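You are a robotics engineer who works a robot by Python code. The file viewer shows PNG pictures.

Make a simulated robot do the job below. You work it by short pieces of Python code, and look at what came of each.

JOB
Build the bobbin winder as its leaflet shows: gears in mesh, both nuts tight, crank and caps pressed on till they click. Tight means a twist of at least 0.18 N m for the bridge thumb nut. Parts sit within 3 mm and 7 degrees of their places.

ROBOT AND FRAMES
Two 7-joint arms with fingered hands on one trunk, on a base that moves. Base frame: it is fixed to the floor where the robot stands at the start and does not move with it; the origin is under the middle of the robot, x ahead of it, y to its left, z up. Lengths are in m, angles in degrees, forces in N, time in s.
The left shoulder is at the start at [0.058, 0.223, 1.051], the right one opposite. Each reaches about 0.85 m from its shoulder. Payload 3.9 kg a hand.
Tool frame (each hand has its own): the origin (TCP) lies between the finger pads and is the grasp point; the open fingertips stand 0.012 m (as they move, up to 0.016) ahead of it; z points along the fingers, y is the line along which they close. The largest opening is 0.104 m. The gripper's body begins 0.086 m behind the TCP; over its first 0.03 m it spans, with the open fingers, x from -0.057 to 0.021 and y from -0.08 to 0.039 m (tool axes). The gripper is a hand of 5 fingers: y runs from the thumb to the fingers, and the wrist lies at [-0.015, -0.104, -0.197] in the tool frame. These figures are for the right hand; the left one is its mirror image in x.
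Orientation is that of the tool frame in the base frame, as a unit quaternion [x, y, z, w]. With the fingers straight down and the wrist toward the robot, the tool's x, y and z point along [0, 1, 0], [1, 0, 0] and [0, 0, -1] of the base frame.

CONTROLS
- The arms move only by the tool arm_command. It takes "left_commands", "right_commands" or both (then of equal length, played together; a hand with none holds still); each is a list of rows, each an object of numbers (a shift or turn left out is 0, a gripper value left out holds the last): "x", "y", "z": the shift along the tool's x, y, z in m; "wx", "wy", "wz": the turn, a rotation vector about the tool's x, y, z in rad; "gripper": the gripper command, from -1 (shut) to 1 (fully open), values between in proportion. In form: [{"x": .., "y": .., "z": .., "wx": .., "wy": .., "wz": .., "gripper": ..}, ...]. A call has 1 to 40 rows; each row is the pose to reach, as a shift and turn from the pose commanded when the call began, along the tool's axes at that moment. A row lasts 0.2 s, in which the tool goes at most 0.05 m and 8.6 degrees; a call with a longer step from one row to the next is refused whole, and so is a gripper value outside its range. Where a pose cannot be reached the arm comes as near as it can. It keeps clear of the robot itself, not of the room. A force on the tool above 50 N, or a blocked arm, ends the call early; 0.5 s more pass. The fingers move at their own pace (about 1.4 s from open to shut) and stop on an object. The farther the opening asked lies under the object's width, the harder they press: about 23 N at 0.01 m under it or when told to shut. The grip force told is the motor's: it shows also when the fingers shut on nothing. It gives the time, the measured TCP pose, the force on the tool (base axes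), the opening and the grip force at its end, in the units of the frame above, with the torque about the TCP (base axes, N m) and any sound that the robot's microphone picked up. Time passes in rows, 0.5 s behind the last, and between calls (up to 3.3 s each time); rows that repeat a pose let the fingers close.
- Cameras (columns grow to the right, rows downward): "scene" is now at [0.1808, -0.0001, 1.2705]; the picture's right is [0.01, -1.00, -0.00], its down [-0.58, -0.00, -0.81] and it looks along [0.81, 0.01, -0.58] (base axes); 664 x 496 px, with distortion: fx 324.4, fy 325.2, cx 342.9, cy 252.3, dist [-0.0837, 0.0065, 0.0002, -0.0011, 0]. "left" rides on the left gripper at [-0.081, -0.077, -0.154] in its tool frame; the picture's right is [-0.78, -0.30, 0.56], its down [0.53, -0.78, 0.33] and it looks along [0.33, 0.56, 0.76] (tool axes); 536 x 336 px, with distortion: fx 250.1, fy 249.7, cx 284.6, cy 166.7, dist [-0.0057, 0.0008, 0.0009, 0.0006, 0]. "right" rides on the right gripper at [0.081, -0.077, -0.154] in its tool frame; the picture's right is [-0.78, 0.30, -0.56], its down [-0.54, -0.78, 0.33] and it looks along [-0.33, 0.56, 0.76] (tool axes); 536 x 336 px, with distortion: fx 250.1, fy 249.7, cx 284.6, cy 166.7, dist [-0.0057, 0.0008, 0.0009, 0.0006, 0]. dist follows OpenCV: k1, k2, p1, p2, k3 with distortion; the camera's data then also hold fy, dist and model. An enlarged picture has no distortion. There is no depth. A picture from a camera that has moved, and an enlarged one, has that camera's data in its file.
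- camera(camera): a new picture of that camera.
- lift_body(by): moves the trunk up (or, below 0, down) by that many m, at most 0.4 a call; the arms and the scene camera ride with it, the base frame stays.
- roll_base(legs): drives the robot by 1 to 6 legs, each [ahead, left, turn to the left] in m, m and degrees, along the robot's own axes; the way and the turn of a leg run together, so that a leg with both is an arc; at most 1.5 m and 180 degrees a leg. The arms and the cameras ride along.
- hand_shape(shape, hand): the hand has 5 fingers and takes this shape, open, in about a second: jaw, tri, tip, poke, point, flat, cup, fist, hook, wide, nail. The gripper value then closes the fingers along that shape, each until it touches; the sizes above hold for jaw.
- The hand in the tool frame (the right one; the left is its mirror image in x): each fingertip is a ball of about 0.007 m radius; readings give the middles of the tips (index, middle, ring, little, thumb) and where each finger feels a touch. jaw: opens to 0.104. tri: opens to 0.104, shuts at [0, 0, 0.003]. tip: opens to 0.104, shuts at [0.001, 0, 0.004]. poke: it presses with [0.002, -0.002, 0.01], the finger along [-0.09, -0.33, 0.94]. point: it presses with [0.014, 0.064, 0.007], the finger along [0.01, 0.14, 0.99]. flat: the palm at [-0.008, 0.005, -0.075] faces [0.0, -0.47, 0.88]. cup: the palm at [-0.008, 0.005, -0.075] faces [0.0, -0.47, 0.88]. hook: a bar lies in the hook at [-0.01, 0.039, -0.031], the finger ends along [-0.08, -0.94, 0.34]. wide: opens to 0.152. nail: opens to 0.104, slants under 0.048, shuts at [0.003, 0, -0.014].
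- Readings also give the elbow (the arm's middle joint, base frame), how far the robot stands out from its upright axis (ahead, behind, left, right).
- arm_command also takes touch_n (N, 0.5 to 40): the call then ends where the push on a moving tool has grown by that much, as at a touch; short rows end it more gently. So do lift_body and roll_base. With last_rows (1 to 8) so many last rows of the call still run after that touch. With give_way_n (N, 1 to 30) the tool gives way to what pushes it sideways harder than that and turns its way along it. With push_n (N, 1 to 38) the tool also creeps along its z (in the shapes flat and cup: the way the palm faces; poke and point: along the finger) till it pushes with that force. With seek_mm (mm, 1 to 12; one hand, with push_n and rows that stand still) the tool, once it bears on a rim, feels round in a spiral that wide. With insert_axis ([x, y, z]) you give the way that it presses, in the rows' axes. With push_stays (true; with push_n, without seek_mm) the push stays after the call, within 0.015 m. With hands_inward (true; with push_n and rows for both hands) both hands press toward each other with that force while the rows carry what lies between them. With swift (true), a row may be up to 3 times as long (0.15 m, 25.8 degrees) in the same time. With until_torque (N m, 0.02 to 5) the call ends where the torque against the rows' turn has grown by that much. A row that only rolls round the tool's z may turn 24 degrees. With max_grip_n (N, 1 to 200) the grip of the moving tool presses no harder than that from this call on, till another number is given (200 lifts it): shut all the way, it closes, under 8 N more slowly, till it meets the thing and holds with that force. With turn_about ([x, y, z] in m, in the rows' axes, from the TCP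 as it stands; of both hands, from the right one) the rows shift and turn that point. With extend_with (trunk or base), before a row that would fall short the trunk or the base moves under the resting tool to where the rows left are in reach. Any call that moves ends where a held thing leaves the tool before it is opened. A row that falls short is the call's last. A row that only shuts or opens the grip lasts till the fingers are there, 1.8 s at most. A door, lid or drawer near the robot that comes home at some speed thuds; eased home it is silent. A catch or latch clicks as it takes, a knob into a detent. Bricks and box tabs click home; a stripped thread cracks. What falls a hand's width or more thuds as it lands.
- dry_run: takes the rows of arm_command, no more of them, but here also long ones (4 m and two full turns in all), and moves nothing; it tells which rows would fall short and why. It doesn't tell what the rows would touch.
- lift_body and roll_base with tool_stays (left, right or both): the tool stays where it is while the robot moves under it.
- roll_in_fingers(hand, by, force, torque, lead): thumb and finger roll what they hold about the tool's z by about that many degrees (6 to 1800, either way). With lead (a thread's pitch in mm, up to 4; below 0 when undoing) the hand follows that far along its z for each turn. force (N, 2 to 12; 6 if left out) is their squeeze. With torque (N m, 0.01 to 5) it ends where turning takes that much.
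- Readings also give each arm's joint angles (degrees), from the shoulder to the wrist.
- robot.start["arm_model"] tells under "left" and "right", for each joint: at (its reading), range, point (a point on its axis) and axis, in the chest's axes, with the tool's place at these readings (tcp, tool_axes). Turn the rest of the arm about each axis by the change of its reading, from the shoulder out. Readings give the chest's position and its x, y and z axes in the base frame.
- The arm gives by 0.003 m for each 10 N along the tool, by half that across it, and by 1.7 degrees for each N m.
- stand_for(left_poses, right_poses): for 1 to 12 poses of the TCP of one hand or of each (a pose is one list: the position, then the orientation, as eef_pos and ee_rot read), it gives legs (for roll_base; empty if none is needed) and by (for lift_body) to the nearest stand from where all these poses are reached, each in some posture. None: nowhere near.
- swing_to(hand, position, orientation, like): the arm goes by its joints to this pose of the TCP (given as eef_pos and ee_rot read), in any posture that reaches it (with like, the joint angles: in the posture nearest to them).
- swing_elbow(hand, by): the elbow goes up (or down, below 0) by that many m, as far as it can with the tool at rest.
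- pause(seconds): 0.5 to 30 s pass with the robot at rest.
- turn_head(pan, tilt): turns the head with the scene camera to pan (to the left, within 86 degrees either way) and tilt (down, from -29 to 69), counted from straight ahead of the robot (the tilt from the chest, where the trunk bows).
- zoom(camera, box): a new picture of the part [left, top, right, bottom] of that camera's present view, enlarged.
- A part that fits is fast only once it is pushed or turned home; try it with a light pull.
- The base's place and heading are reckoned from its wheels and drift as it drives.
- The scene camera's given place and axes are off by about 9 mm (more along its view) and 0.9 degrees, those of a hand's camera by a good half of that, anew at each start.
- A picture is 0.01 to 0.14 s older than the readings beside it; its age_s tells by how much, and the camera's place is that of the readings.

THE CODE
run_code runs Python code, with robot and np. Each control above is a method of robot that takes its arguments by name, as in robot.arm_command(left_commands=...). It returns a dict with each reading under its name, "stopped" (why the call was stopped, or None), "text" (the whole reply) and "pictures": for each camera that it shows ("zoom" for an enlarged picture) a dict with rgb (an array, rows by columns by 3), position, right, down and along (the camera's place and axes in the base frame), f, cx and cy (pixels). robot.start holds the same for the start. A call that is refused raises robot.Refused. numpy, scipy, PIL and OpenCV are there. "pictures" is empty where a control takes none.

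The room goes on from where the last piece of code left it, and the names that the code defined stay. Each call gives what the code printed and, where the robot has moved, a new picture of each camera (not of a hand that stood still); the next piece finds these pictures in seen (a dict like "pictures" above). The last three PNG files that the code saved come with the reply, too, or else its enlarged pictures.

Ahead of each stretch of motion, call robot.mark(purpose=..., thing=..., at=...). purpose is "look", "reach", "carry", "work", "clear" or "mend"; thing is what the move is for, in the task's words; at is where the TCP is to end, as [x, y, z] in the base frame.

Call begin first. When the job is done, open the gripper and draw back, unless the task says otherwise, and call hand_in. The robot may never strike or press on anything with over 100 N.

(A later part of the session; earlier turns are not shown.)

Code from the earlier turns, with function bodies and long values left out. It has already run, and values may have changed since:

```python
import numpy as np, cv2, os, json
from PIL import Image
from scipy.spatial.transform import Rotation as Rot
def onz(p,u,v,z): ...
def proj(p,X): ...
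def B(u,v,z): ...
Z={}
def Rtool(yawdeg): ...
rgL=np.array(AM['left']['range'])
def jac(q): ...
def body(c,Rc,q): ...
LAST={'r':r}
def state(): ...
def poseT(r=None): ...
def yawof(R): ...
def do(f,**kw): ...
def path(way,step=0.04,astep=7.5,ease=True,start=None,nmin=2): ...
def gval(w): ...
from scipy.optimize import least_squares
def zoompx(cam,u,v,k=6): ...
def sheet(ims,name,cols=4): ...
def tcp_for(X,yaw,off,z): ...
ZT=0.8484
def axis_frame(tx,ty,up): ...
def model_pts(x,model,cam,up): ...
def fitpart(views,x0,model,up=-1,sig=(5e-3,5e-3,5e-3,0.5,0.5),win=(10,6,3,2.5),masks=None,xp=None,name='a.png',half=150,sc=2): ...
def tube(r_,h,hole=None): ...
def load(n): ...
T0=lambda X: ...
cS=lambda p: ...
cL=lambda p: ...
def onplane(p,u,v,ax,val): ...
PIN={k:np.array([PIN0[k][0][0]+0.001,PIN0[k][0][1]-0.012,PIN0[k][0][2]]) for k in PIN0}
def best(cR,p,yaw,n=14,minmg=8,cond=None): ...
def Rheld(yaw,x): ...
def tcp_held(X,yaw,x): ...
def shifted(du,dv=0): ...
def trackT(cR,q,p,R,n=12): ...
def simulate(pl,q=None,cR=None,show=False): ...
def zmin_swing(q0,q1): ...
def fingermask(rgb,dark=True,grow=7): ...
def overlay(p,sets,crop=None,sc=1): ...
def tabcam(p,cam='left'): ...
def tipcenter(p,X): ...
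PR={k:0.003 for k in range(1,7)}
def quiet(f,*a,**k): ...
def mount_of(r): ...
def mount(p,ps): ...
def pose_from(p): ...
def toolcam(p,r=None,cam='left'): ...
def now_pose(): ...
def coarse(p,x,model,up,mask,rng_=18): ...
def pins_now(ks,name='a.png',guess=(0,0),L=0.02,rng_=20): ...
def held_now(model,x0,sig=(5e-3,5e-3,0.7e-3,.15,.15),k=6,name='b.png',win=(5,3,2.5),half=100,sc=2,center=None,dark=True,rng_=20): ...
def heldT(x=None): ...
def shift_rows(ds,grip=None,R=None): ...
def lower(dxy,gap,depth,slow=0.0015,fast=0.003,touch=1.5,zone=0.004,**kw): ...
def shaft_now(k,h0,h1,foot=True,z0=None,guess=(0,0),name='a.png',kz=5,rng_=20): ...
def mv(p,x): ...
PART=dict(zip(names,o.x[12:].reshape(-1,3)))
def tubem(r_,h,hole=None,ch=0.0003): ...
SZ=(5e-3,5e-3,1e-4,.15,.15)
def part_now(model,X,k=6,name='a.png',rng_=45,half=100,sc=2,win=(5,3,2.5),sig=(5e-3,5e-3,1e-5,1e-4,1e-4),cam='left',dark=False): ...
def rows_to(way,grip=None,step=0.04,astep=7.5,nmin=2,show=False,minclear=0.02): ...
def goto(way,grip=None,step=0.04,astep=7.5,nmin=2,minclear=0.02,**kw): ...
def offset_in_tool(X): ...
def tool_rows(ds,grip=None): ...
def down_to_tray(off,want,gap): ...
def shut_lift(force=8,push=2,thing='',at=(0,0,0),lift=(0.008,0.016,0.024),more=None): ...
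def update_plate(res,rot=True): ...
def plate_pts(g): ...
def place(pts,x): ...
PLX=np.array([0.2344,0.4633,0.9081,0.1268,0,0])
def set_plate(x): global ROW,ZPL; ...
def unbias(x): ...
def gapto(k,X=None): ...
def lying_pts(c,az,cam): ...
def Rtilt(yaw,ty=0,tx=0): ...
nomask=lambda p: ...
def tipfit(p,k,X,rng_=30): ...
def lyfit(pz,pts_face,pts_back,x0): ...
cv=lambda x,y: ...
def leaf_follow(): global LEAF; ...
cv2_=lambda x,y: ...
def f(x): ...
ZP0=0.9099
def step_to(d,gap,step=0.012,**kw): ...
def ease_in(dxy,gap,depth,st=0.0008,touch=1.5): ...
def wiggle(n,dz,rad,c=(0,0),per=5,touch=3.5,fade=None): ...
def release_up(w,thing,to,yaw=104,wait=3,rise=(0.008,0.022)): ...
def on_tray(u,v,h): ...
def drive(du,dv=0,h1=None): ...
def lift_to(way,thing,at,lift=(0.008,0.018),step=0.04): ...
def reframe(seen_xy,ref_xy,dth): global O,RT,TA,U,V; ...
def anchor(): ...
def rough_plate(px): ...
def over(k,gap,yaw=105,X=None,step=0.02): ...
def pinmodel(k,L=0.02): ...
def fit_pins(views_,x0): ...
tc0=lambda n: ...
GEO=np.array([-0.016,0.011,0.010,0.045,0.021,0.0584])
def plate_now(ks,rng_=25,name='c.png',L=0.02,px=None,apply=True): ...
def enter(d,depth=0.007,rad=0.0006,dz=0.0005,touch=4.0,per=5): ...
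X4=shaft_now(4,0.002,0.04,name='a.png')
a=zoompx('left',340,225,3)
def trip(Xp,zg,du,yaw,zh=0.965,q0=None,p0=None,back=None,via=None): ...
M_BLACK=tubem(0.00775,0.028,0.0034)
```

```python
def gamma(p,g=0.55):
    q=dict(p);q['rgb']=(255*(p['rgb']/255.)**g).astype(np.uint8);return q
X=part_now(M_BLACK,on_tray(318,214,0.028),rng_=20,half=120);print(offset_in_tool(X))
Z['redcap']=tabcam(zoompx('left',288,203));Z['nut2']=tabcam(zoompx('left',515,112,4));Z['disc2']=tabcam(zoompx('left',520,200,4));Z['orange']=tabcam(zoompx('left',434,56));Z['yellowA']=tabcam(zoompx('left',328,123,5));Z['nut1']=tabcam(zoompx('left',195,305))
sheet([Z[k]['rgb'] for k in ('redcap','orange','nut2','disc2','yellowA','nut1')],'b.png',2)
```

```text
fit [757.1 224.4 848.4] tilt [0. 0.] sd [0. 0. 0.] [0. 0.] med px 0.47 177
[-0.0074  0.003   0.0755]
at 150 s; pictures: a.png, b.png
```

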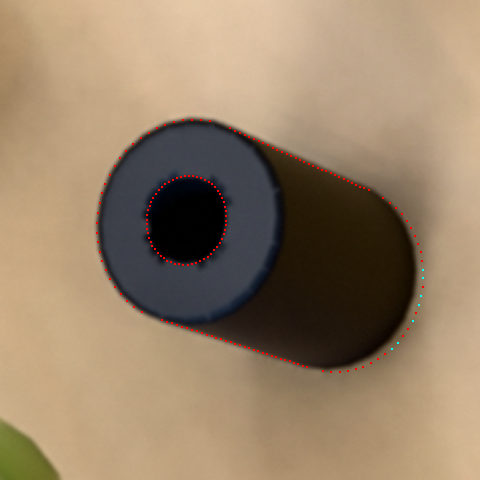

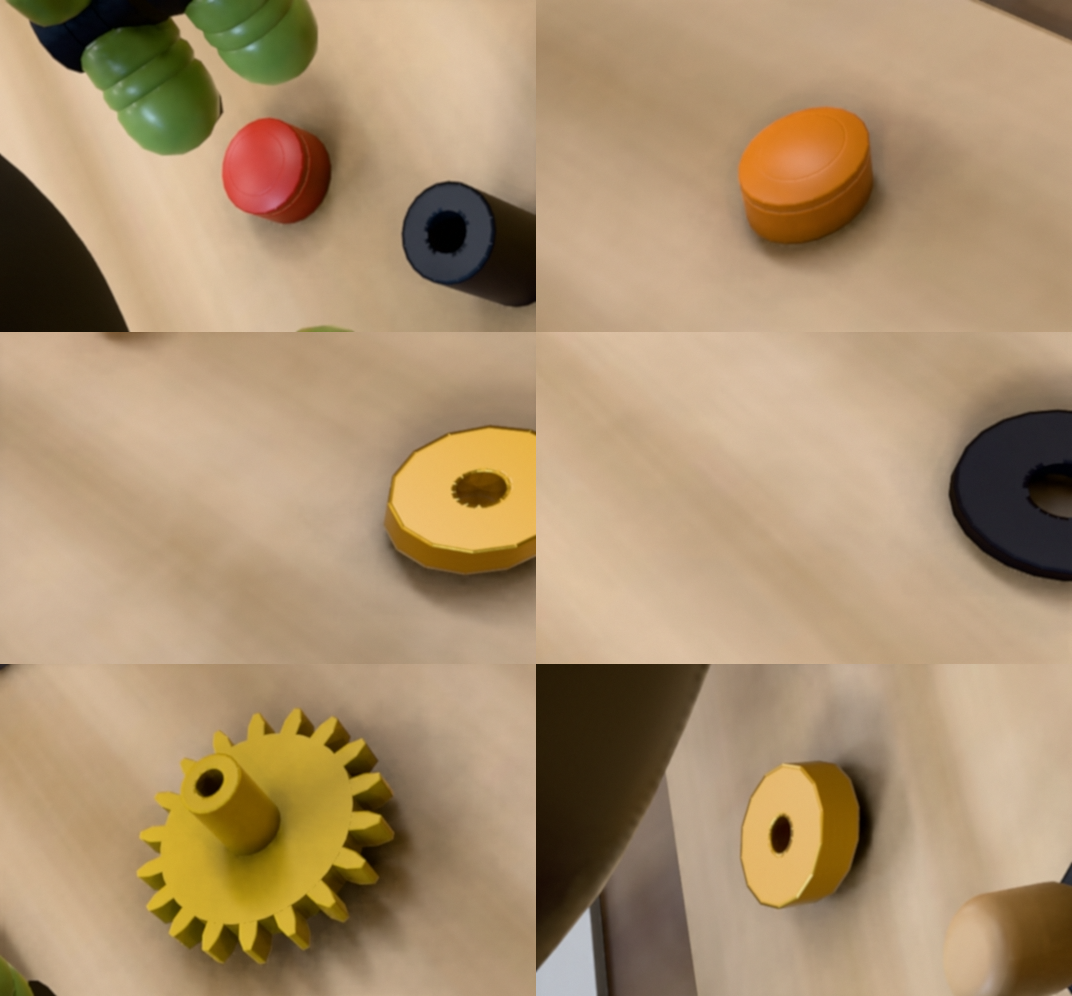

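```python
M_BLACK=tubem(0.00775,0.027,0.0033)
X=part_now(M_BLACK,X,rng_=10,half=120,name=None)
TRI=(-0.0005,0.0)
def go_down(X,want,zg,touch=3,step=0.009,first=0.4,grip=None):
    p0,R0=now_pose();d=tcp_for(X,R0,want,zg)-p0;n=max(3,int(np.ceil(abs(d[2])/step)))
    ss=np.r_[np.linspace(0,1,n+1)[1:-1],1-0.35/n,1.0]
    ds=[(d[0]*min(1,s/first),d[1]*min(1,s/first),d[2]*s) for s in ss]
    return do('arm_command',left_commands=shift_rows(ds,grip=grip),**({'touch_n':touch} if touch else {}))
ZS=[]
def tray_in_tool(surface=None):
    zz_=[state()['left_eef_pos'][2],now_pose()[0][2]];ZS.extend(zz_);return float(np.mean(ZS))-(ZT if surface is None else surface)
r=go_down(X,TRI,0.871,touch=None)
ZS=[];zt=tray_in_tool();print(ZS,zt)
HELD=held_now(M_BLACK,[TRI[0],TRI[1],zt,0,0],sig=SZ,dark=False,name='a.png',half=140,rng_=25);BIAS=HELD[3:].copy()
```

```text
fit [756.9 224.9 848.4] tilt [ 0. -0.] sd [0. 0. 0.] [0. 0.] med px 0.47 182
stop None | t 151.4 | p [0.755  0.2239 0.8713] yaw 82.3 tiltvec [-0.23 -0.04] | F [-0.2  0.1  0.8] Tq [-0.013 -0.019 -0.01 ] | w 0.0301 gf 0.1
   q [33.9, 96.8, -84.0, 126.3, 21.3, -66.3, 129.4] elbow [0.522 0.203 1.279] clear 0.112 chest [ 0.647 -0.337  1.262]
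   extra {"left joints allow a turn about the tool's z of": [360.0, -70.0]}
[0.8713, np.float64(0.8719297674022382)] 0.023214883701119016
fit [ 0.   1.  23.2] tilt [-0.4 -0. ] sd [0.1 0.1 0.1] [0.2 0.2] med px 0.74 180
at 151 s; pictures: scene, left, a.png
```

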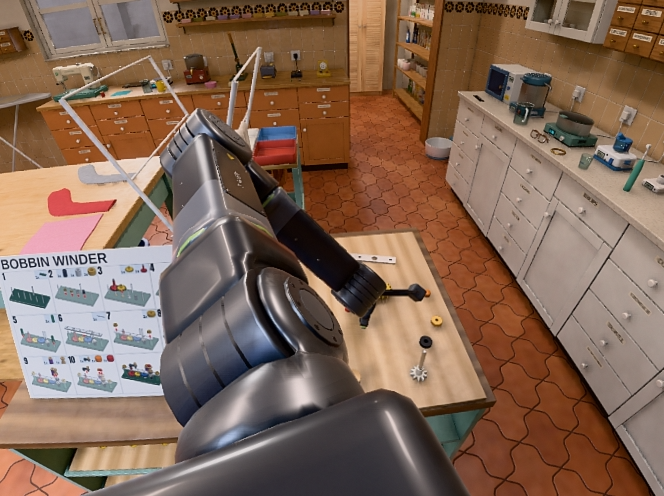

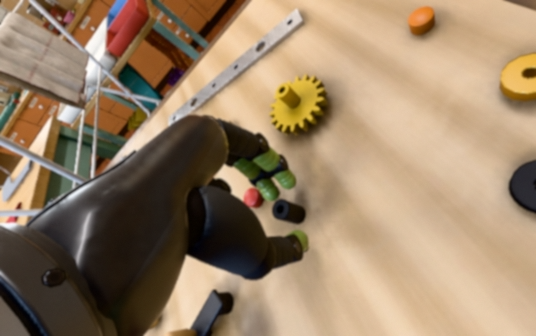

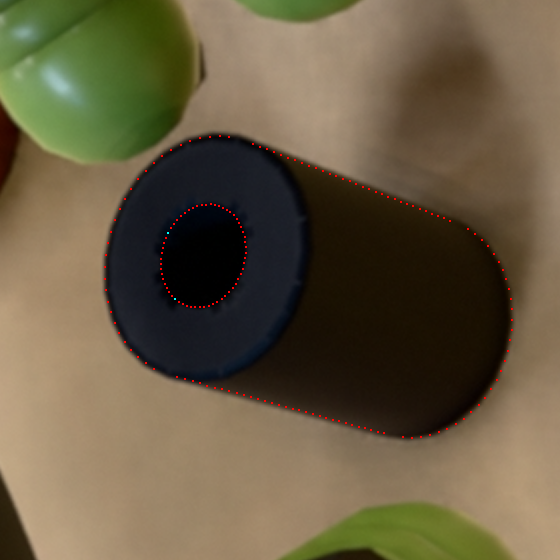

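```python
r=do('arm_command',left_commands=[{'gripper':-1}]*2,max_grip_n=14)
r=lift_to([((0.735,0.245,0.945),84),((0.62,0.39,0.97),97),((0.548,0.468,0.968),105)],'black spacer',(0.302,0.476,0.90))
HELD=held_now(M_BLACK,HELD,sig=SZ,dark=False,half=140,name='a.png')
r=drive(0.306-poseT()[0][0],0.006)
```

```text
stop None | t 153.0 | p [0.755  0.2239 0.8715] yaw 82.3 tiltvec [-0.23 -0.04] | F [-0.3 -0.2  0.7] Tq [-0.005  0.009  0.01 ] | w 0.0089 gf 11.9
   q [34.0, 96.8, -84.0, 126.4, 21.3, -66.3, 129.4] elbow [0.522 0.203 1.279] clear 0.112 chest [ 0.647 -0.337  1.262]
   extra {'left_mean force': [0.23, 0.05, 0.0], 'left_touch': [[-0.0051, 0.0045, 0.0041], [0.0047, 0.0064, 0.0041], None, None, [0.0, -0.0072, 0.0039]], 'right_mean force': [-0.07, 0.11, -0.01], "left joints allow a turn about the tool's z of": [360.0, -70.0]}
   plan [ 31. 117. -87.  86.  69. -28.  92.] 0.104 7.2
stop None | t 156.1 | p [0.5486 0.4694 0.9678] yaw 104.7 tiltvec [0.17 0.19] | F [ 0.8 -0.2  0.6] Tq [ 0.    0.   -0.03] | w 0.0072 gf 10.0
   q [30.5, 116.3, -87.6, 85.8, 68.2, -27.1, 93.1] elbow [0.479 0.162 1.376] clear 0.105 chest [ 0.648 -0.335  1.261]
   extra {'left_touch': [[-0.0044, 0.0043, 0.0039], [0.0066, 0.0069, 0.0047], None, None, [-0.0007, -0.0076, 0.0027]], "left joints allow a turn about the tool's z of": [20.0, -100.0]}
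fit [-0.2 -0.6 23.2] tilt [1. 1.] sd [0.1 0.1 0.1] [0.3 0.2] med px 0.43 115
stop None | t 158.7 | p [0.3082 0.4767 0.9676] yaw 104.9 tiltvec [0.34 0.38] | F [ 0.6 -0.1  0.6] Tq [0.004 0.014 0.   ] | w 0.0073 gf 10.1
   q [30.5, 116.4, -87.6, 85.8, 68.1, -27.2, 93.2] elbow [0.239 0.169 1.375] clear 0.092 chest [ 0.405 -0.33   1.263]
   extra {'left_touch': [[-0.0049, 0.004, 0.0044], [0.0062, 0.0069, 0.0041], None, None, [0.0002, -0.0072, 0.003]]}
   base [ 0.4377 -0.3223 16.4402] min clear 0.089
at 159 s; pictures: scene, right, left, a.png
```

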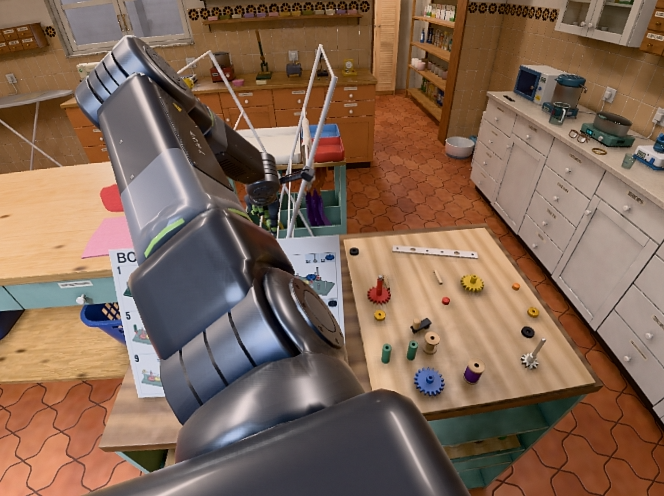

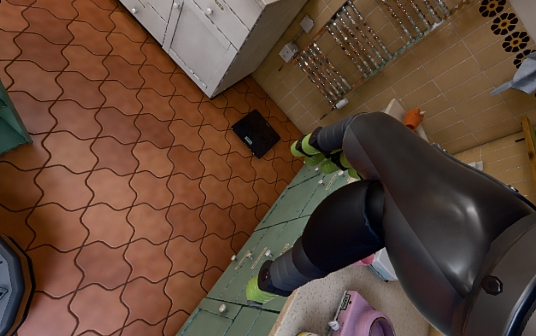

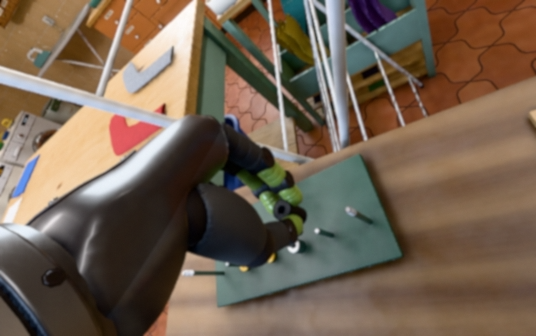

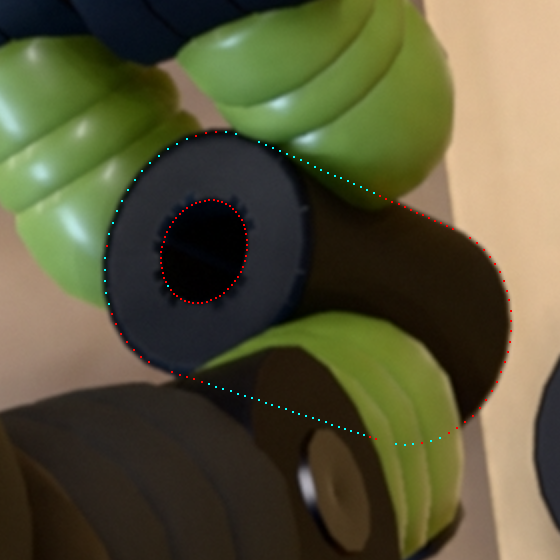

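```python
rough_plate({1:(184,272),5:(317,230),6:(349,209)})
plate_now([1,5,6],L=0.012);anchor()
HELD=held_now(M_BLACK,HELD,sig=SZ,dark=False,half=140,name=None);d=gapto(5)
r=over(5,0.007)
plate_now([1,6],L=0.012,rng_=30)
HELD=held_now(M_BLACK,HELD,sig=SZ,dark=False,half=140);d=gapto(5)
X4=shaft_now(5,0.002,0.028);print(X4-PIN[5])
```

```text
rough [0.2381 0.4659] 6.968078489813446
   plate [0.2369 0.4653 0.9091] row 7.11 moved [-1.1 -0.6 -0.8] resid [-0.1  0.  -1.4  0.   0.9 -0.1 -1.   0.2 -0.  -0.4] 
   reframed: base [ 0.4358 -0.3199 16.1331] tcp [0.3105 0.4798 0.9676]
fit [-0.3 -0.6 23.1] tilt [0.9 1. ] sd [0.1 0.1 0.1] [0.3 0.2] med px 0.49 105
   pin - part (mm) [-10.28  -2.94 -50.71] lean [0.3 1.2]
   plan: rows 5 q [ 34. 112. -95.  84.  55. -25. 107.] clear 0.065 max dq 3.9
stop None | t 160.9 | p [0.2983 0.4747 0.9247] yaw 105.1 tiltvec [0.59 1.6 ] | F [-0.2  0.9 -0.7] Tq [-0.015  0.026 -0.01 ] | w 0.0079 gf 9.7
   q [34.8, 112.1, -96.0, 84.7, 53.7, -24.5, 108.0] elbow [0.238 0.182 1.349] clear 0.064 chest [ 0.404 -0.328  1.263]
   extra {'left_touch': [[-0.0046, 0.004, 0.0042], [0.0056, 0.0074, 0.0041], None, None, [-0.0001, -0.0076, 0.0025]], "left joints allow a turn about the tool's z of": [90.0, -100.0]}
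   plate [0.2361 0.4727 0.9058] row 5.98 moved [-3.1  4.  -3.3] resid [-0.3  0.   0.1 -0.1 -5.1 -1.4  0.  -0.3] BAD FIT
Traceback (most recent call last):
  File "code120", line 6, in <module>
    plate_now([1,6],L=0.012,rng_=30)
    ~~~~~~~~~^^^^^^^^^^^^^^^^^^^^^^^
  File "code110", line 23, in plate_now
    LAST['plateobs']=ob;assert ok
                               ^^
AssertionError
at 161 s; pictures: scene, left, c.png
```

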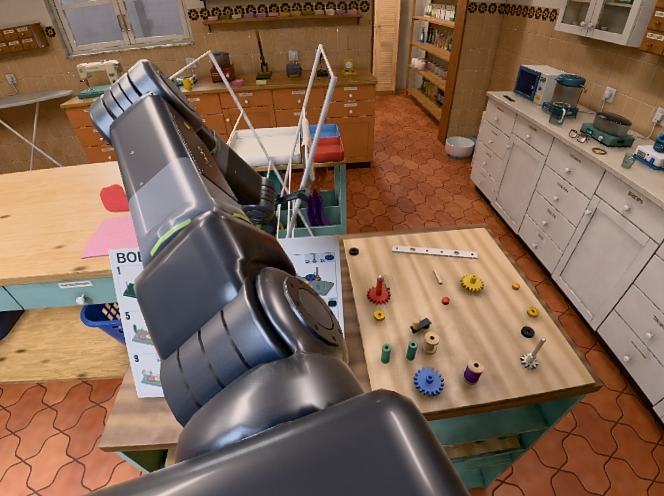

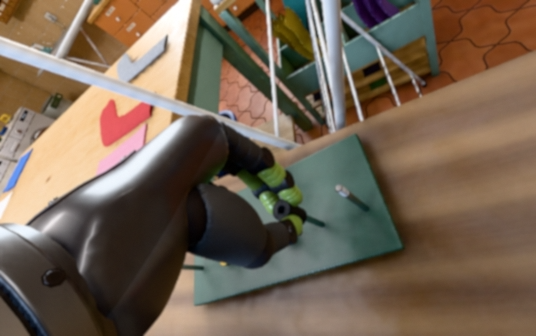

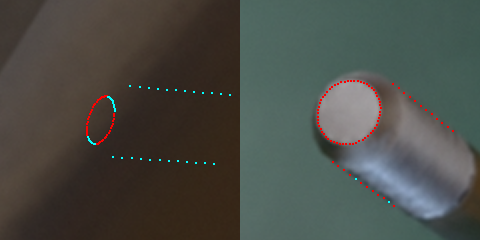

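```python
_mp=model_pts
def model_pts(x,model,cam,up):
    P=[];Q=[];rest=[m for m in model if m[0]!='l']
    if rest: a,b=_mp(x,rest,cam,up);P.append(a);Q.append(b)
    e1,e2,ax=axis_frame(x[3],x[4],up);F=np.stack([e1,e2,ax],1)
    for m in model:
        if m[0]=='l':
            a,b=np.array(m[1],float),np.array(m[2],float);n=m[3] if len(m)>3 else 14;L_=a+(b-a)*np.linspace(0,1,n)[:,None]
            P.append(x[:3]+L_@F.T);Q.append(x[:3]+(L_+(b-a)/np.linalg.norm(b-a)*1e-4)@F.T)
    return np.vstack(P),np.vstack(Q)
CORN={'FR':np.array([0.123,-0.0465,-0.0545]),'BR':np.array([0.123,0.074,-0.0545]),'FL':np.array([-0.123,-0.0465,-0.0545]),'BL':np.array([-0.123,0.074,-0.0545])}
def feat_local(n):
    if isinstance(n,int): return plate_pts(GEO)[n]
    if n[0]=='f': p=plate_pts(GEO)[int(n[1])].copy();p[2]=-0.0545;return p
    return CORN[n]
def feat_model(n,L):
    if isinstance(n,int): return pinmodel(n,L)
    if n[0]=='f': return [('s',0.002,0.012,PR[int(n[1])]),('c',0,PR[int(n[1])],'near')]
    a=PLX[3];e1=np.array([np.cos(a),np.sin(a),0])*(-1 if n[1]=='R' else 1);e2=np.array([-np.sin(a),np.cos(a),0])*(1 if n[0]=='F' else -1)
    return [('l',e1*0.003,e1*0.016),('l',e2*0.003,e2*0.016)]
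def plate_now(ks,rng_=25,name='c.png',L=0.02,apply=True,free=()):
    v=tabcam(robot.camera(camera='left')['pictures']['left']);ob={};outs=[]
    for k in list(ks)+list(free):
        X=place({0:feat_local(k)},PLX)[0];u,w=proj(v,X)[0]
        if not(8<u<528 and 8<w<328): print(k,'out');continue
        p=tabcam(zoompx('left',u,w));mk=nomask(p);m=feat_model(k,L);x0=coarse(p,np.r_[X,0,0],m,1,mk,rng_)
        xx=quiet(fitpart,[p],x0,m,up=1,sig=(5e-3,5e-3,1e-5,1e-4,1e-4),win=(4,2.5),masks=[mk],half=70,sc=2,name='t.png')
        outs.append(np.array(Image.open('t.png')));ob[k]=(p,proj(p,xx[:3])[0])
    os.remove('t.png')
    if name: sheet(outs,name,4)
    x0=PLX.copy();x0[2]=ZP0;x0[4:]=0;use=[k for k in ob if k not in free]
    def f(x):
        e=[]
        for k in use: p,uv=ob[k];e+=list((proj(p,place({0:feat_local(k)},x)[0])[0]-uv)/(1.0 if isinstance(k,int) else 1.5))
        return np.r_[e,(x[2]-ZP0)/0.0008,(x[3]-x0[3])/0.01,x[4:]/0.003]
    o=least_squares(f,x0,x_scale=1e-3,loss='soft_l1');d=o.x-PLX;ok=np.abs(o.fun).max()<4.0
    print('   plate',o.x[:3],'row %.2f'%np.degrees(o.x[3]),'tilt',np.degrees(o.x[4:]).round(2),'moved',(d[:3]*1e3).round(1),'resid',o.fun.round(1),'' if ok else 'BAD FIT')
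    LAST['plateobs']=ob;assert ok
    for k in free:
        if k in ob:
            p,uv=ob[k];Xm=place({0:feat_local(k)},o.x)[0];Xs=onz(p,*uv,Xm[2]);dl=Rot.from_rotvec([0,0,-o.x[3]]).as_matrix()@(Xs-Xm);print('   ',k,'seen - model',(dl*1e3).round(2))
            LAST['dl'+str(k)]=dl
    if apply: set_plate(o.x)
    return o.x
plate_now([6,'f6','f5','f1'],L=0.012,rng_=30,free=('FR','BR','FL'))
HELD=held_now(M_BLACK,HELD,sig=SZ,dark=False,half=140);d=gapto(5)
```

```text
plate [0.2377 0.4694 0.91  ] row 6.87 tilt [0.08 0.03] moved [-1.5  0.7  1. ] resid [-0.  -0.3 -0.1  0.6  0.1  0.1  0.2 -0.   0.2  0.1  0.4  0.2] 
    FR seen - model [0.5 2.9 0. ]
    BR seen - model [1.51 5.34 0.  ]
    FL seen - model [-0.71  5.26  0.  ]
fit [ 0.  -0.7 23.1] tilt [1.3 1.1] sd [0.1 0.1 0.1] [0.3 0.2] med px 0.51 105
   pin - part (mm) [-0.33  1.84 -7.91] lean [-0.1  0.3]
at 161 s; pictures: c.png, b.png
```

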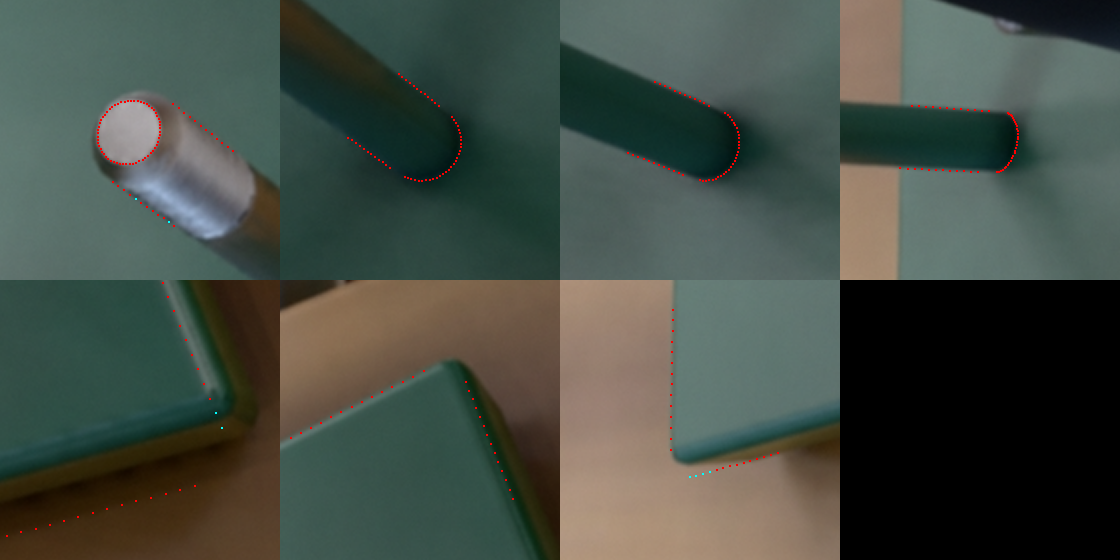

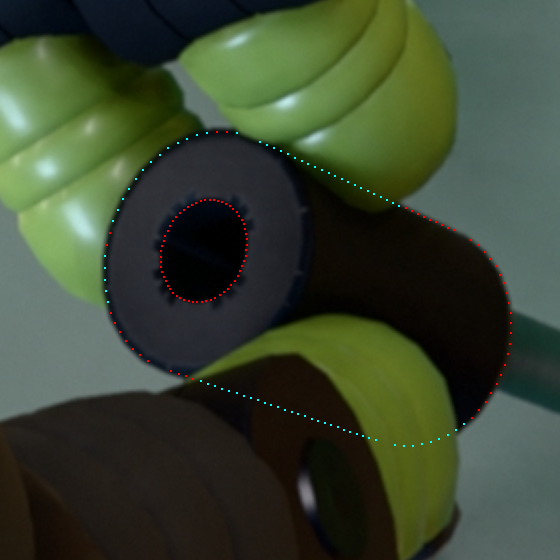

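```python
r=step_to(d,0.002)
plate_now([6,'f6','f5','f1'],L=0.012,name=None);HELD=held_now(M_BLACK,HELD,sig=SZ,dark=False,half=140,name=None);d=gapto(5)
def slide_in(d,depth,slow=0.0008,fast=0.002,zone=0.007,touch=5):
    gap=-d[2];zs=[];z_=0
    while z_<gap+depth-1e-6:
        z_=min(z_+(slow if gap-0.0015<z_<gap+zone else fast),gap+depth);zs.append(z_)
    return do('arm_command',left_commands=shift_rows([(d[0],d[1],-z_) for z_ in zs]),touch_n=touch)
if np.hypot(d[0],d[1])<0.0012:
    r=slide_in(d,0.02)
    plate_now([6,'f6','f1'],L=0.012);HELD=held_now(M_BLACK[:3],HELD,sig=SZ,dark=False,half=140);d=gapto(5)
```

```text
stop None | t 161.6 | p [0.2993 0.4767 0.9186] yaw 104.9 tiltvec [0.74 1.53] | F [ 1.   0.4 -0.1] Tq [-0.01   0.017  0.02 ] | w 0.0079 gf 9.7
   q [34.9, 111.1, -96.6, 83.4, 53.7, -24.0, 108.2] elbow [0.24  0.181 1.343] clear 0.065 chest [ 0.405 -0.327  1.264]
   extra {'left_touch': [[-0.005, 0.0042, 0.0039], [0.007, 0.007, 0.0037], None, None, [0.0003, -0.0068, 0.0025]], "left joints allow a turn about the tool's z of": [90.0, -100.0]}
   plate [0.2376 0.47   0.9104] row 6.80 tilt [0.09 0.13] moved [-0.1  0.6  0.3] resid [-0.1 -0.3 -0.2  0.6  0.3  0.2  0.4 -0.   0.6 -0.1  0.5  0.7] 
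fit [ 0.  -0.7 23.1] tilt [1.3 1.2] sd [0.1 0.1 0.1] [0.3 0.2] med px 0.49 102
   pin - part (mm) [-0.18 -0.89 -2.17] lean [-0.   0.2]
stop None | t 165.4 | p [0.298  0.4759 0.8976] yaw 105.0 tiltvec [0.5  1.81] | F [-2.7  2.   0.4] Tq [0.039 0.033 0.04 ] | w 0.0077 gf 13.9
   q [36.8, 108.2, -100.1, 81.7, 48.9, -23.5, 113.3] elbow [0.246 0.19  1.33 ] clear 0.053 chest [ 0.405 -0.327  1.264]
   extra {'left_touch': [[-0.0054, 0.0037, 0.0035], [0.006, 0.007, 0.0066], None, None, [-0.0004, -0.0074, 0.0028]], "left joints allow a turn about the tool's z of": [80.0, -100.0]}
   plate [0.2389 0.4687 0.9108] row 6.90 tilt [0.05 0.06] moved [ 1.3 -1.3  0.4] resid [ 0.1 -0.2 -0.3  0.5  0.5 -0.   1.1  0.2  0.3  0.3] 
fit [-0.7 -0.2 23.1] tilt [ 0.8 -0.2] sd [0.1 0.2 0.1] [0.7 0.5] med px 0.16 37
   pin - part (mm) [ 0.22 -0.49 19.7 ] lean [-1.2 -0.6]
at 165 s; pictures: scene, left, c.png, b.png
```

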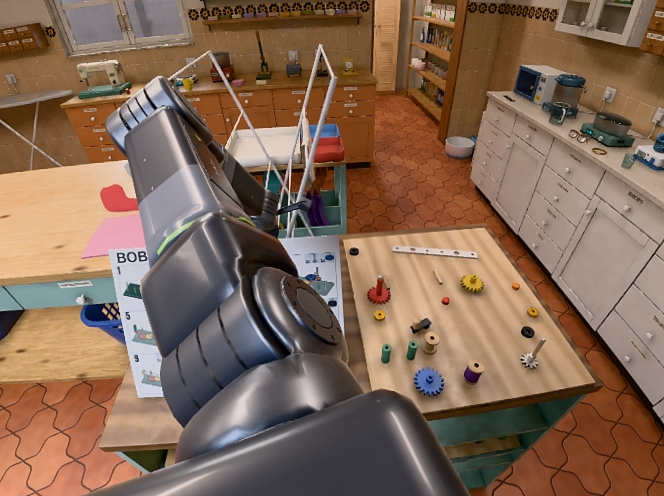

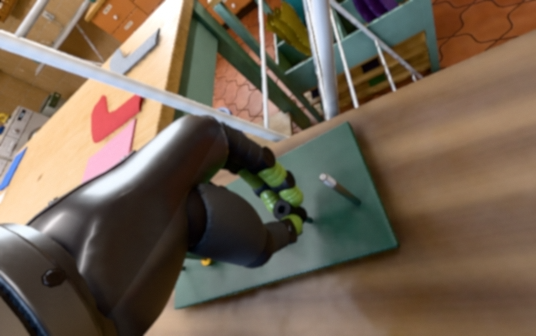

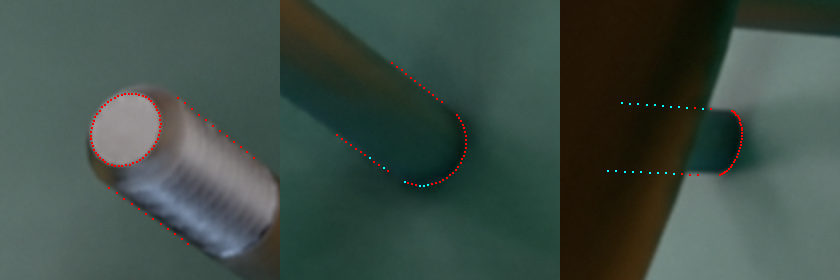

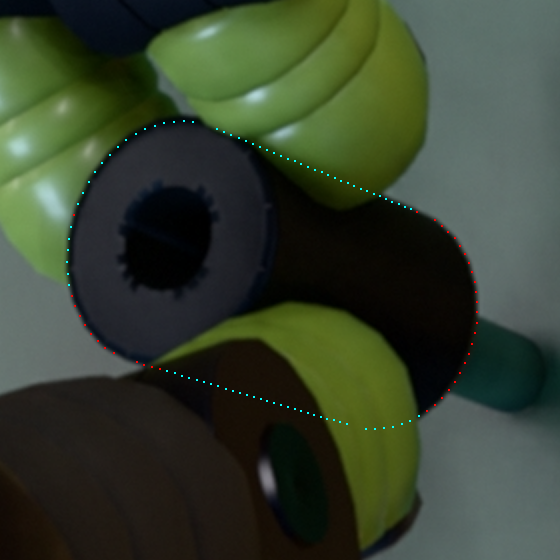

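```python
r=do('arm_command',left_commands=shift_rows([(-0.0004,0.0003,-0.003*i) for i in range(1,5)]),touch_n=5)
r=release_up(0.024,'black spacer',(0.302,0.468,0.965),yaw=105,rise=(0.012,0.035))
a=zoompx('left',310,235,2.6);Image.fromarray(a['rgb']).save('b.png')
plate_now([5,6,'f6','f1'],L=0.008);anchor()
for du in (0.15,0.25,0.3,0.35):
    for yaw in (90,105): trip(PART['red'],0.90,du,yaw,zh=0.965)
```

```text
stop None | t 166.6 | p [0.2993 0.4766 0.885 ] yaw 105.0 tiltvec [0.65 1.75] | F [-1.9  0.9  0.1] Tq [ 0.025  0.037 -0.01 ] | w 0.0077 gf 13.9
   q [37.6, 106.4, -101.9, 80.1, 47.1, -22.9, 115.6] elbow [0.249 0.189 1.318] clear 0.049 chest [ 0.405 -0.327  1.264]
   extra {'left_touch': [[-0.0057, 0.0048, 0.0038], [0.0049, 0.007, 0.0059], None, None, [0.0, -0.007, 0.0031]], "left joints allow a turn about the tool's z of": [80.0, -100.0]}
   plan [ 31. 118. -89.  88.  65. -27.  97.] 0.049 5.9
stop None | t 169.5 | p [0.3021 0.4673 0.9661] yaw 105.0 tiltvec [-0.19  0.17] | F [0.7 0.3 1.1] Tq [-0.009 -0.005 -0.01 ] | w 0.0248 gf 0.0
   q [30.5, 117.8, -89.2, 88.9, 64.3, -26.9, 97.7] elbow [0.235 0.163 1.382] clear 0.086 chest [ 0.405 -0.327  1.264]
   extra {"left joints allow a turn about the tool's z of": [110.0, -110.0]}
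   plate [0.2378 0.4658 0.912 ] row 8.31 tilt [0.04 0.35] moved [-1.1 -2.9  1.2] resid [-0.3  5.8  0.1 -1.4 -0.3  0.6 11.  -0.7  2.6  2.5  0.3  2. ] BAD FIT
Traceback (most recent call last):
  File "code123", line 5, in <module>
    plate_now([5,6,'f6','f1'],L=0.008);anchor()
    ~~~~~~~~~^^^^^^^^^^^^^^^^^^^^^^^^^
  File "code121", line 39, in plate_now
    LAST['plateobs']=ob;assert ok
                               ^^
AssertionError
at 169 s; pictures: scene, left, b.png, c.png
```

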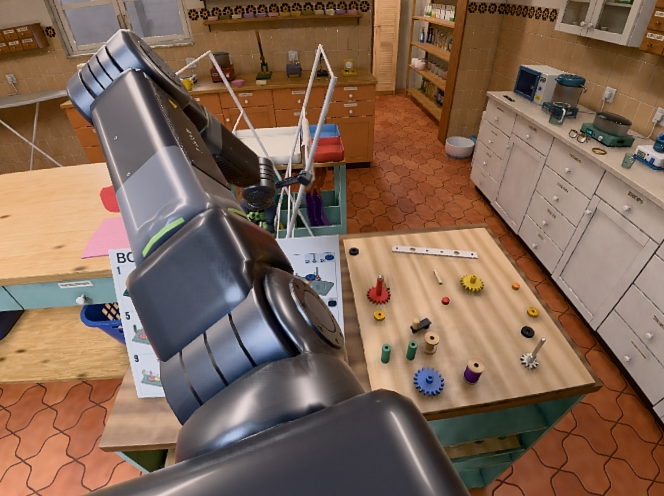

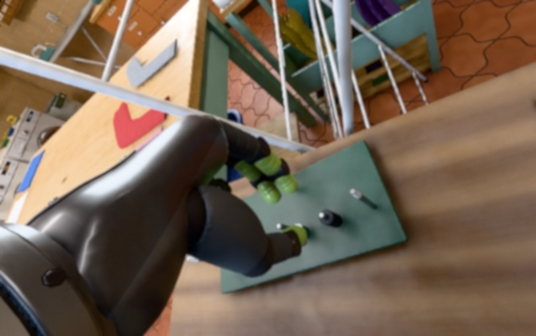

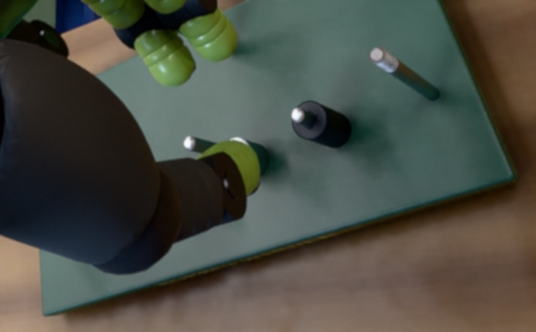

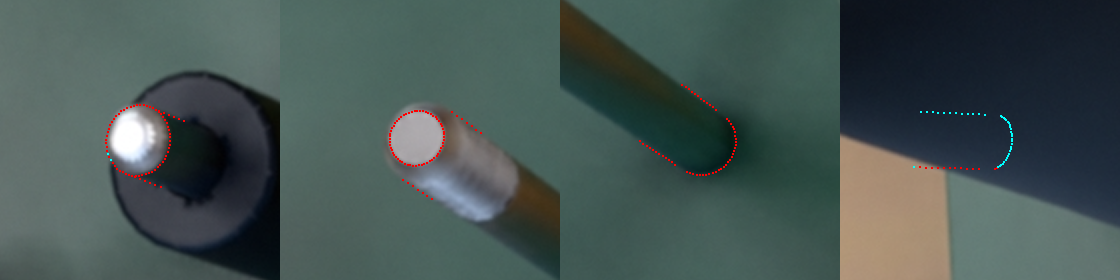

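```python
plate_now([4,5,6,'f6'],L=0.008,name=None);anchor()
for du in (0.15,0.2,0.25,0.3):
    for yaw in (90,105): trip(PART['red'],0.904,du,yaw,zh=0.965)
```

```text
plate [0.2369 0.469  0.9097] row 6.82 tilt [0.04 0.04] moved [-2.   0.3 -1.1] resid [-0.2  0.3  0.2 -0.6 -0.2 -0.1  0.3  0.5 -0.3 -0.1  0.2  0.3] 
   reframed: base [ 0.438  -0.3204 16.1174] tcp [0.3044 0.467  0.9661]
du 0.15 yaw 90 rows 11 q [ 41. 114. -96. 122.  23. -50. 128.] elbow [0.37 0.17 1.35] clear 0.02 margin 22 dq 7.9 back [ 30. 118. -89.  89.  64. -27.  98.]
du 0.15 yaw 105 rows 11 q [ 36. 110. -88. 122.  34. -59. 136.] elbow [0.39 0.19 1.34] clear 0.031 margin 22 dq 7.9 back [ 30. 118. -89.  89.  64. -27.  98.]
du 0.20 yaw 90 rows 11 q [  50.  120. -108.  122.   18.  -44.  127.] elbow [0.39 0.15 1.35] clear 0.029 margin 22 dq 8.3 back [ 30. 118. -89.  89.  64. -27.  98.]
du 0.20 yaw 105 rows 11 q [ 41. 116. -99. 122.  28. -53. 137.] elbow [0.42 0.17 1.36] clear 0.044 margin 22 dq 7.7 back [ 30. 118. -89.  89.  64. -27.  98.]
du 0.25 yaw 90 rows 11 q [  58.  127. -118.  120.   14.  -38.  121.] elbow [0.4  0.11 1.35] clear 0.033 margin 20 dq 8.8 back [ 29. 118. -89.  89.  64. -27.  98.]
du 0.25 yaw 105 rows 11 q [  49.  122. -111.  122.   23.  -48.  135.] elbow [0.43 0.14 1.36] clear 0.049 margin 22 dq 7.4 back [ 30. 118. -89.  89.  64. -27.  98.]
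du 0.30 yaw 90 rows 11 q [  65.  135. -124.  117.   14.  -32.  114.] elbow [0.42 0.08 1.35] clear 0.033 margin 12 dq 9.3 back [ 29. 118. -89.  89.  64. -26.  99.]
du 0.30 yaw 105 rows 11 q [  57.  129. -120.  119.   19.  -42.  130.] elbow [0.45 0.11 1.36] clear 0.049 margin 18 dq 7.9 back [ 29. 118. -89.  89.  64. -27.  98.]
at 169 s; pictures: 595_zoom.png, 596_zoom.png, 597_zoom.png
```

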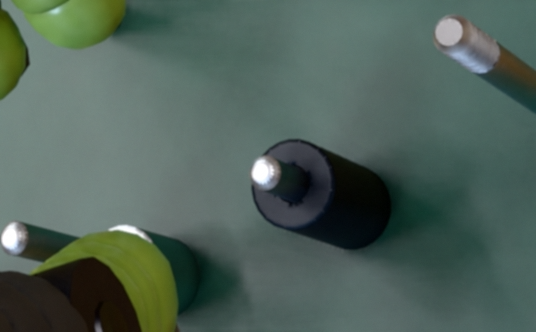

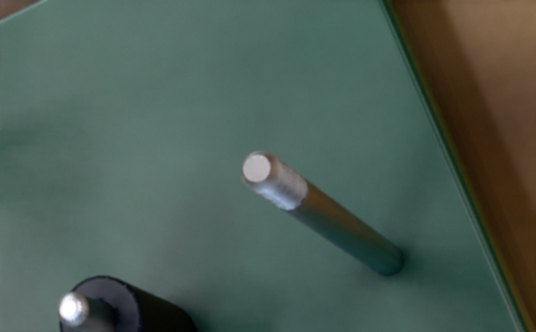

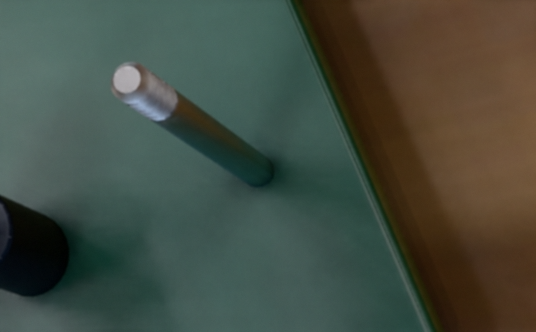

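```python
robot.mark(purpose='reach',thing='red gear',at=list(B(0.567,0.301,0.904)))
r=drive(0.22,-0.004)
r=goto([((0.564,0.296,0.955),110)],grip=gval(0.034))
Z['redA']=tabcam(zoompx('left',325,212,4))
```

```text
stop None | t 171.8 | p [0.5235 0.4619 0.9652] yaw 105.2 tiltvec [-0.34  0.23] | F [ 0.2  0.3 -0.1] Tq [ 0.005 -0.009  0.04 ] | w 0.0248 gf 0.2
   q [30.4, 117.8, -89.4, 88.8, 64.4, -26.8, 97.7] elbow [0.46  0.164 1.38 ] clear 0.094 chest [ 0.629 -0.33   1.263]
   base [ 0.6587 -0.3195 16.4174] min clear 0.083
   plan: rows 7 q [ 40. 126. -94. 127.  37. -53. 132.] clear 0.049 max dq 7.8
stop None | t 174.1 | p [0.5641 0.2955 0.9538] yaw 110.1 tiltvec [0. 0.] | F [0.2 0.2 0.6] Tq [ 0.005 -0.009  0.02 ] | w 0.0342 gf 0.0
   q [40.4, 125.6, -94.8, 126.9, 36.7, -52.9, 132.0] elbow [0.417 0.129 1.395] clear 0.049 chest [ 0.627 -0.331  1.263]
   extra {"left joints allow a turn about the tool's z of": [360.0, -90.0]}
at 174 s; pictures: scene, right, left, 609_zoom.png
```

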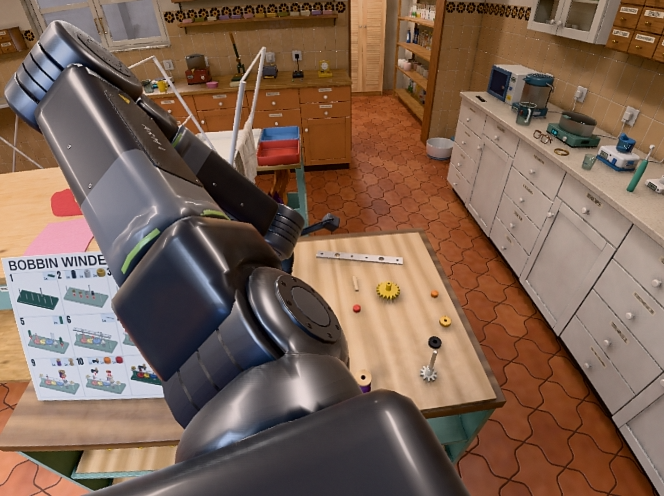

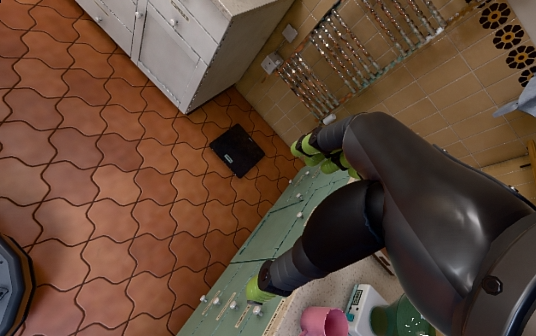

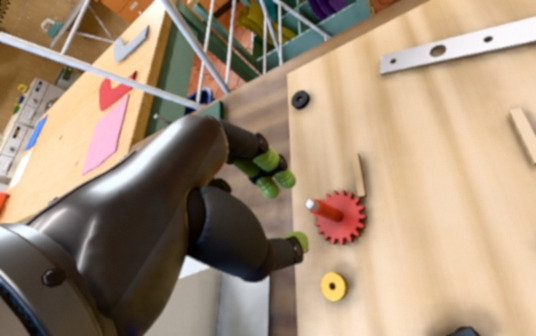

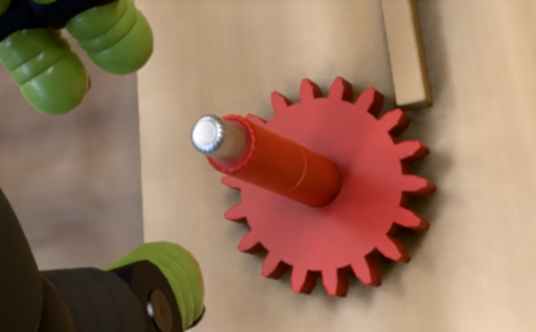

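```python
def rectify(p,C,half=0.036,res=0.0001):
    n=int(2*half/res);g=np.linspace(-half,half,n);uu,vv=np.meshgrid(g,-g)
    uv=proj(p,np.stack([C[0]+uu.ravel(),C[1]+vv.ravel(),np.full(uu.size,C[2])],1)).astype(np.float32)
    return cv2.remap(p['rgb'],uv[:,0].reshape(n,n),uv[:,1].reshape(n,n),cv2.INTER_CUBIC)
Z['redB']=tabcam(zoompx('left',338,215,5.2));pr=Z['redB']
Cg=onz(Z['redA'],322,183,ZT+0.008);print(Cg)
im=rectify(pr,Cg);
for r_ in (0.0233,0.027,0.030): cv2.circle(im,(360,360),int(r_/0.0001),(0,255,255),1)
Image.fromarray(im).save('a.png')
zt_=zoompx('left',315,206,6);Image.fromarray(cv2.resize(zt_['rgb'][66:266,168:428],None,fx=3,fy=3,interpolation=cv2.INTER_CUBIC)).save('b.png')
```

```text
[0.5695 0.3085 0.8564]
at 174 s; pictures: a.png, b.png
```

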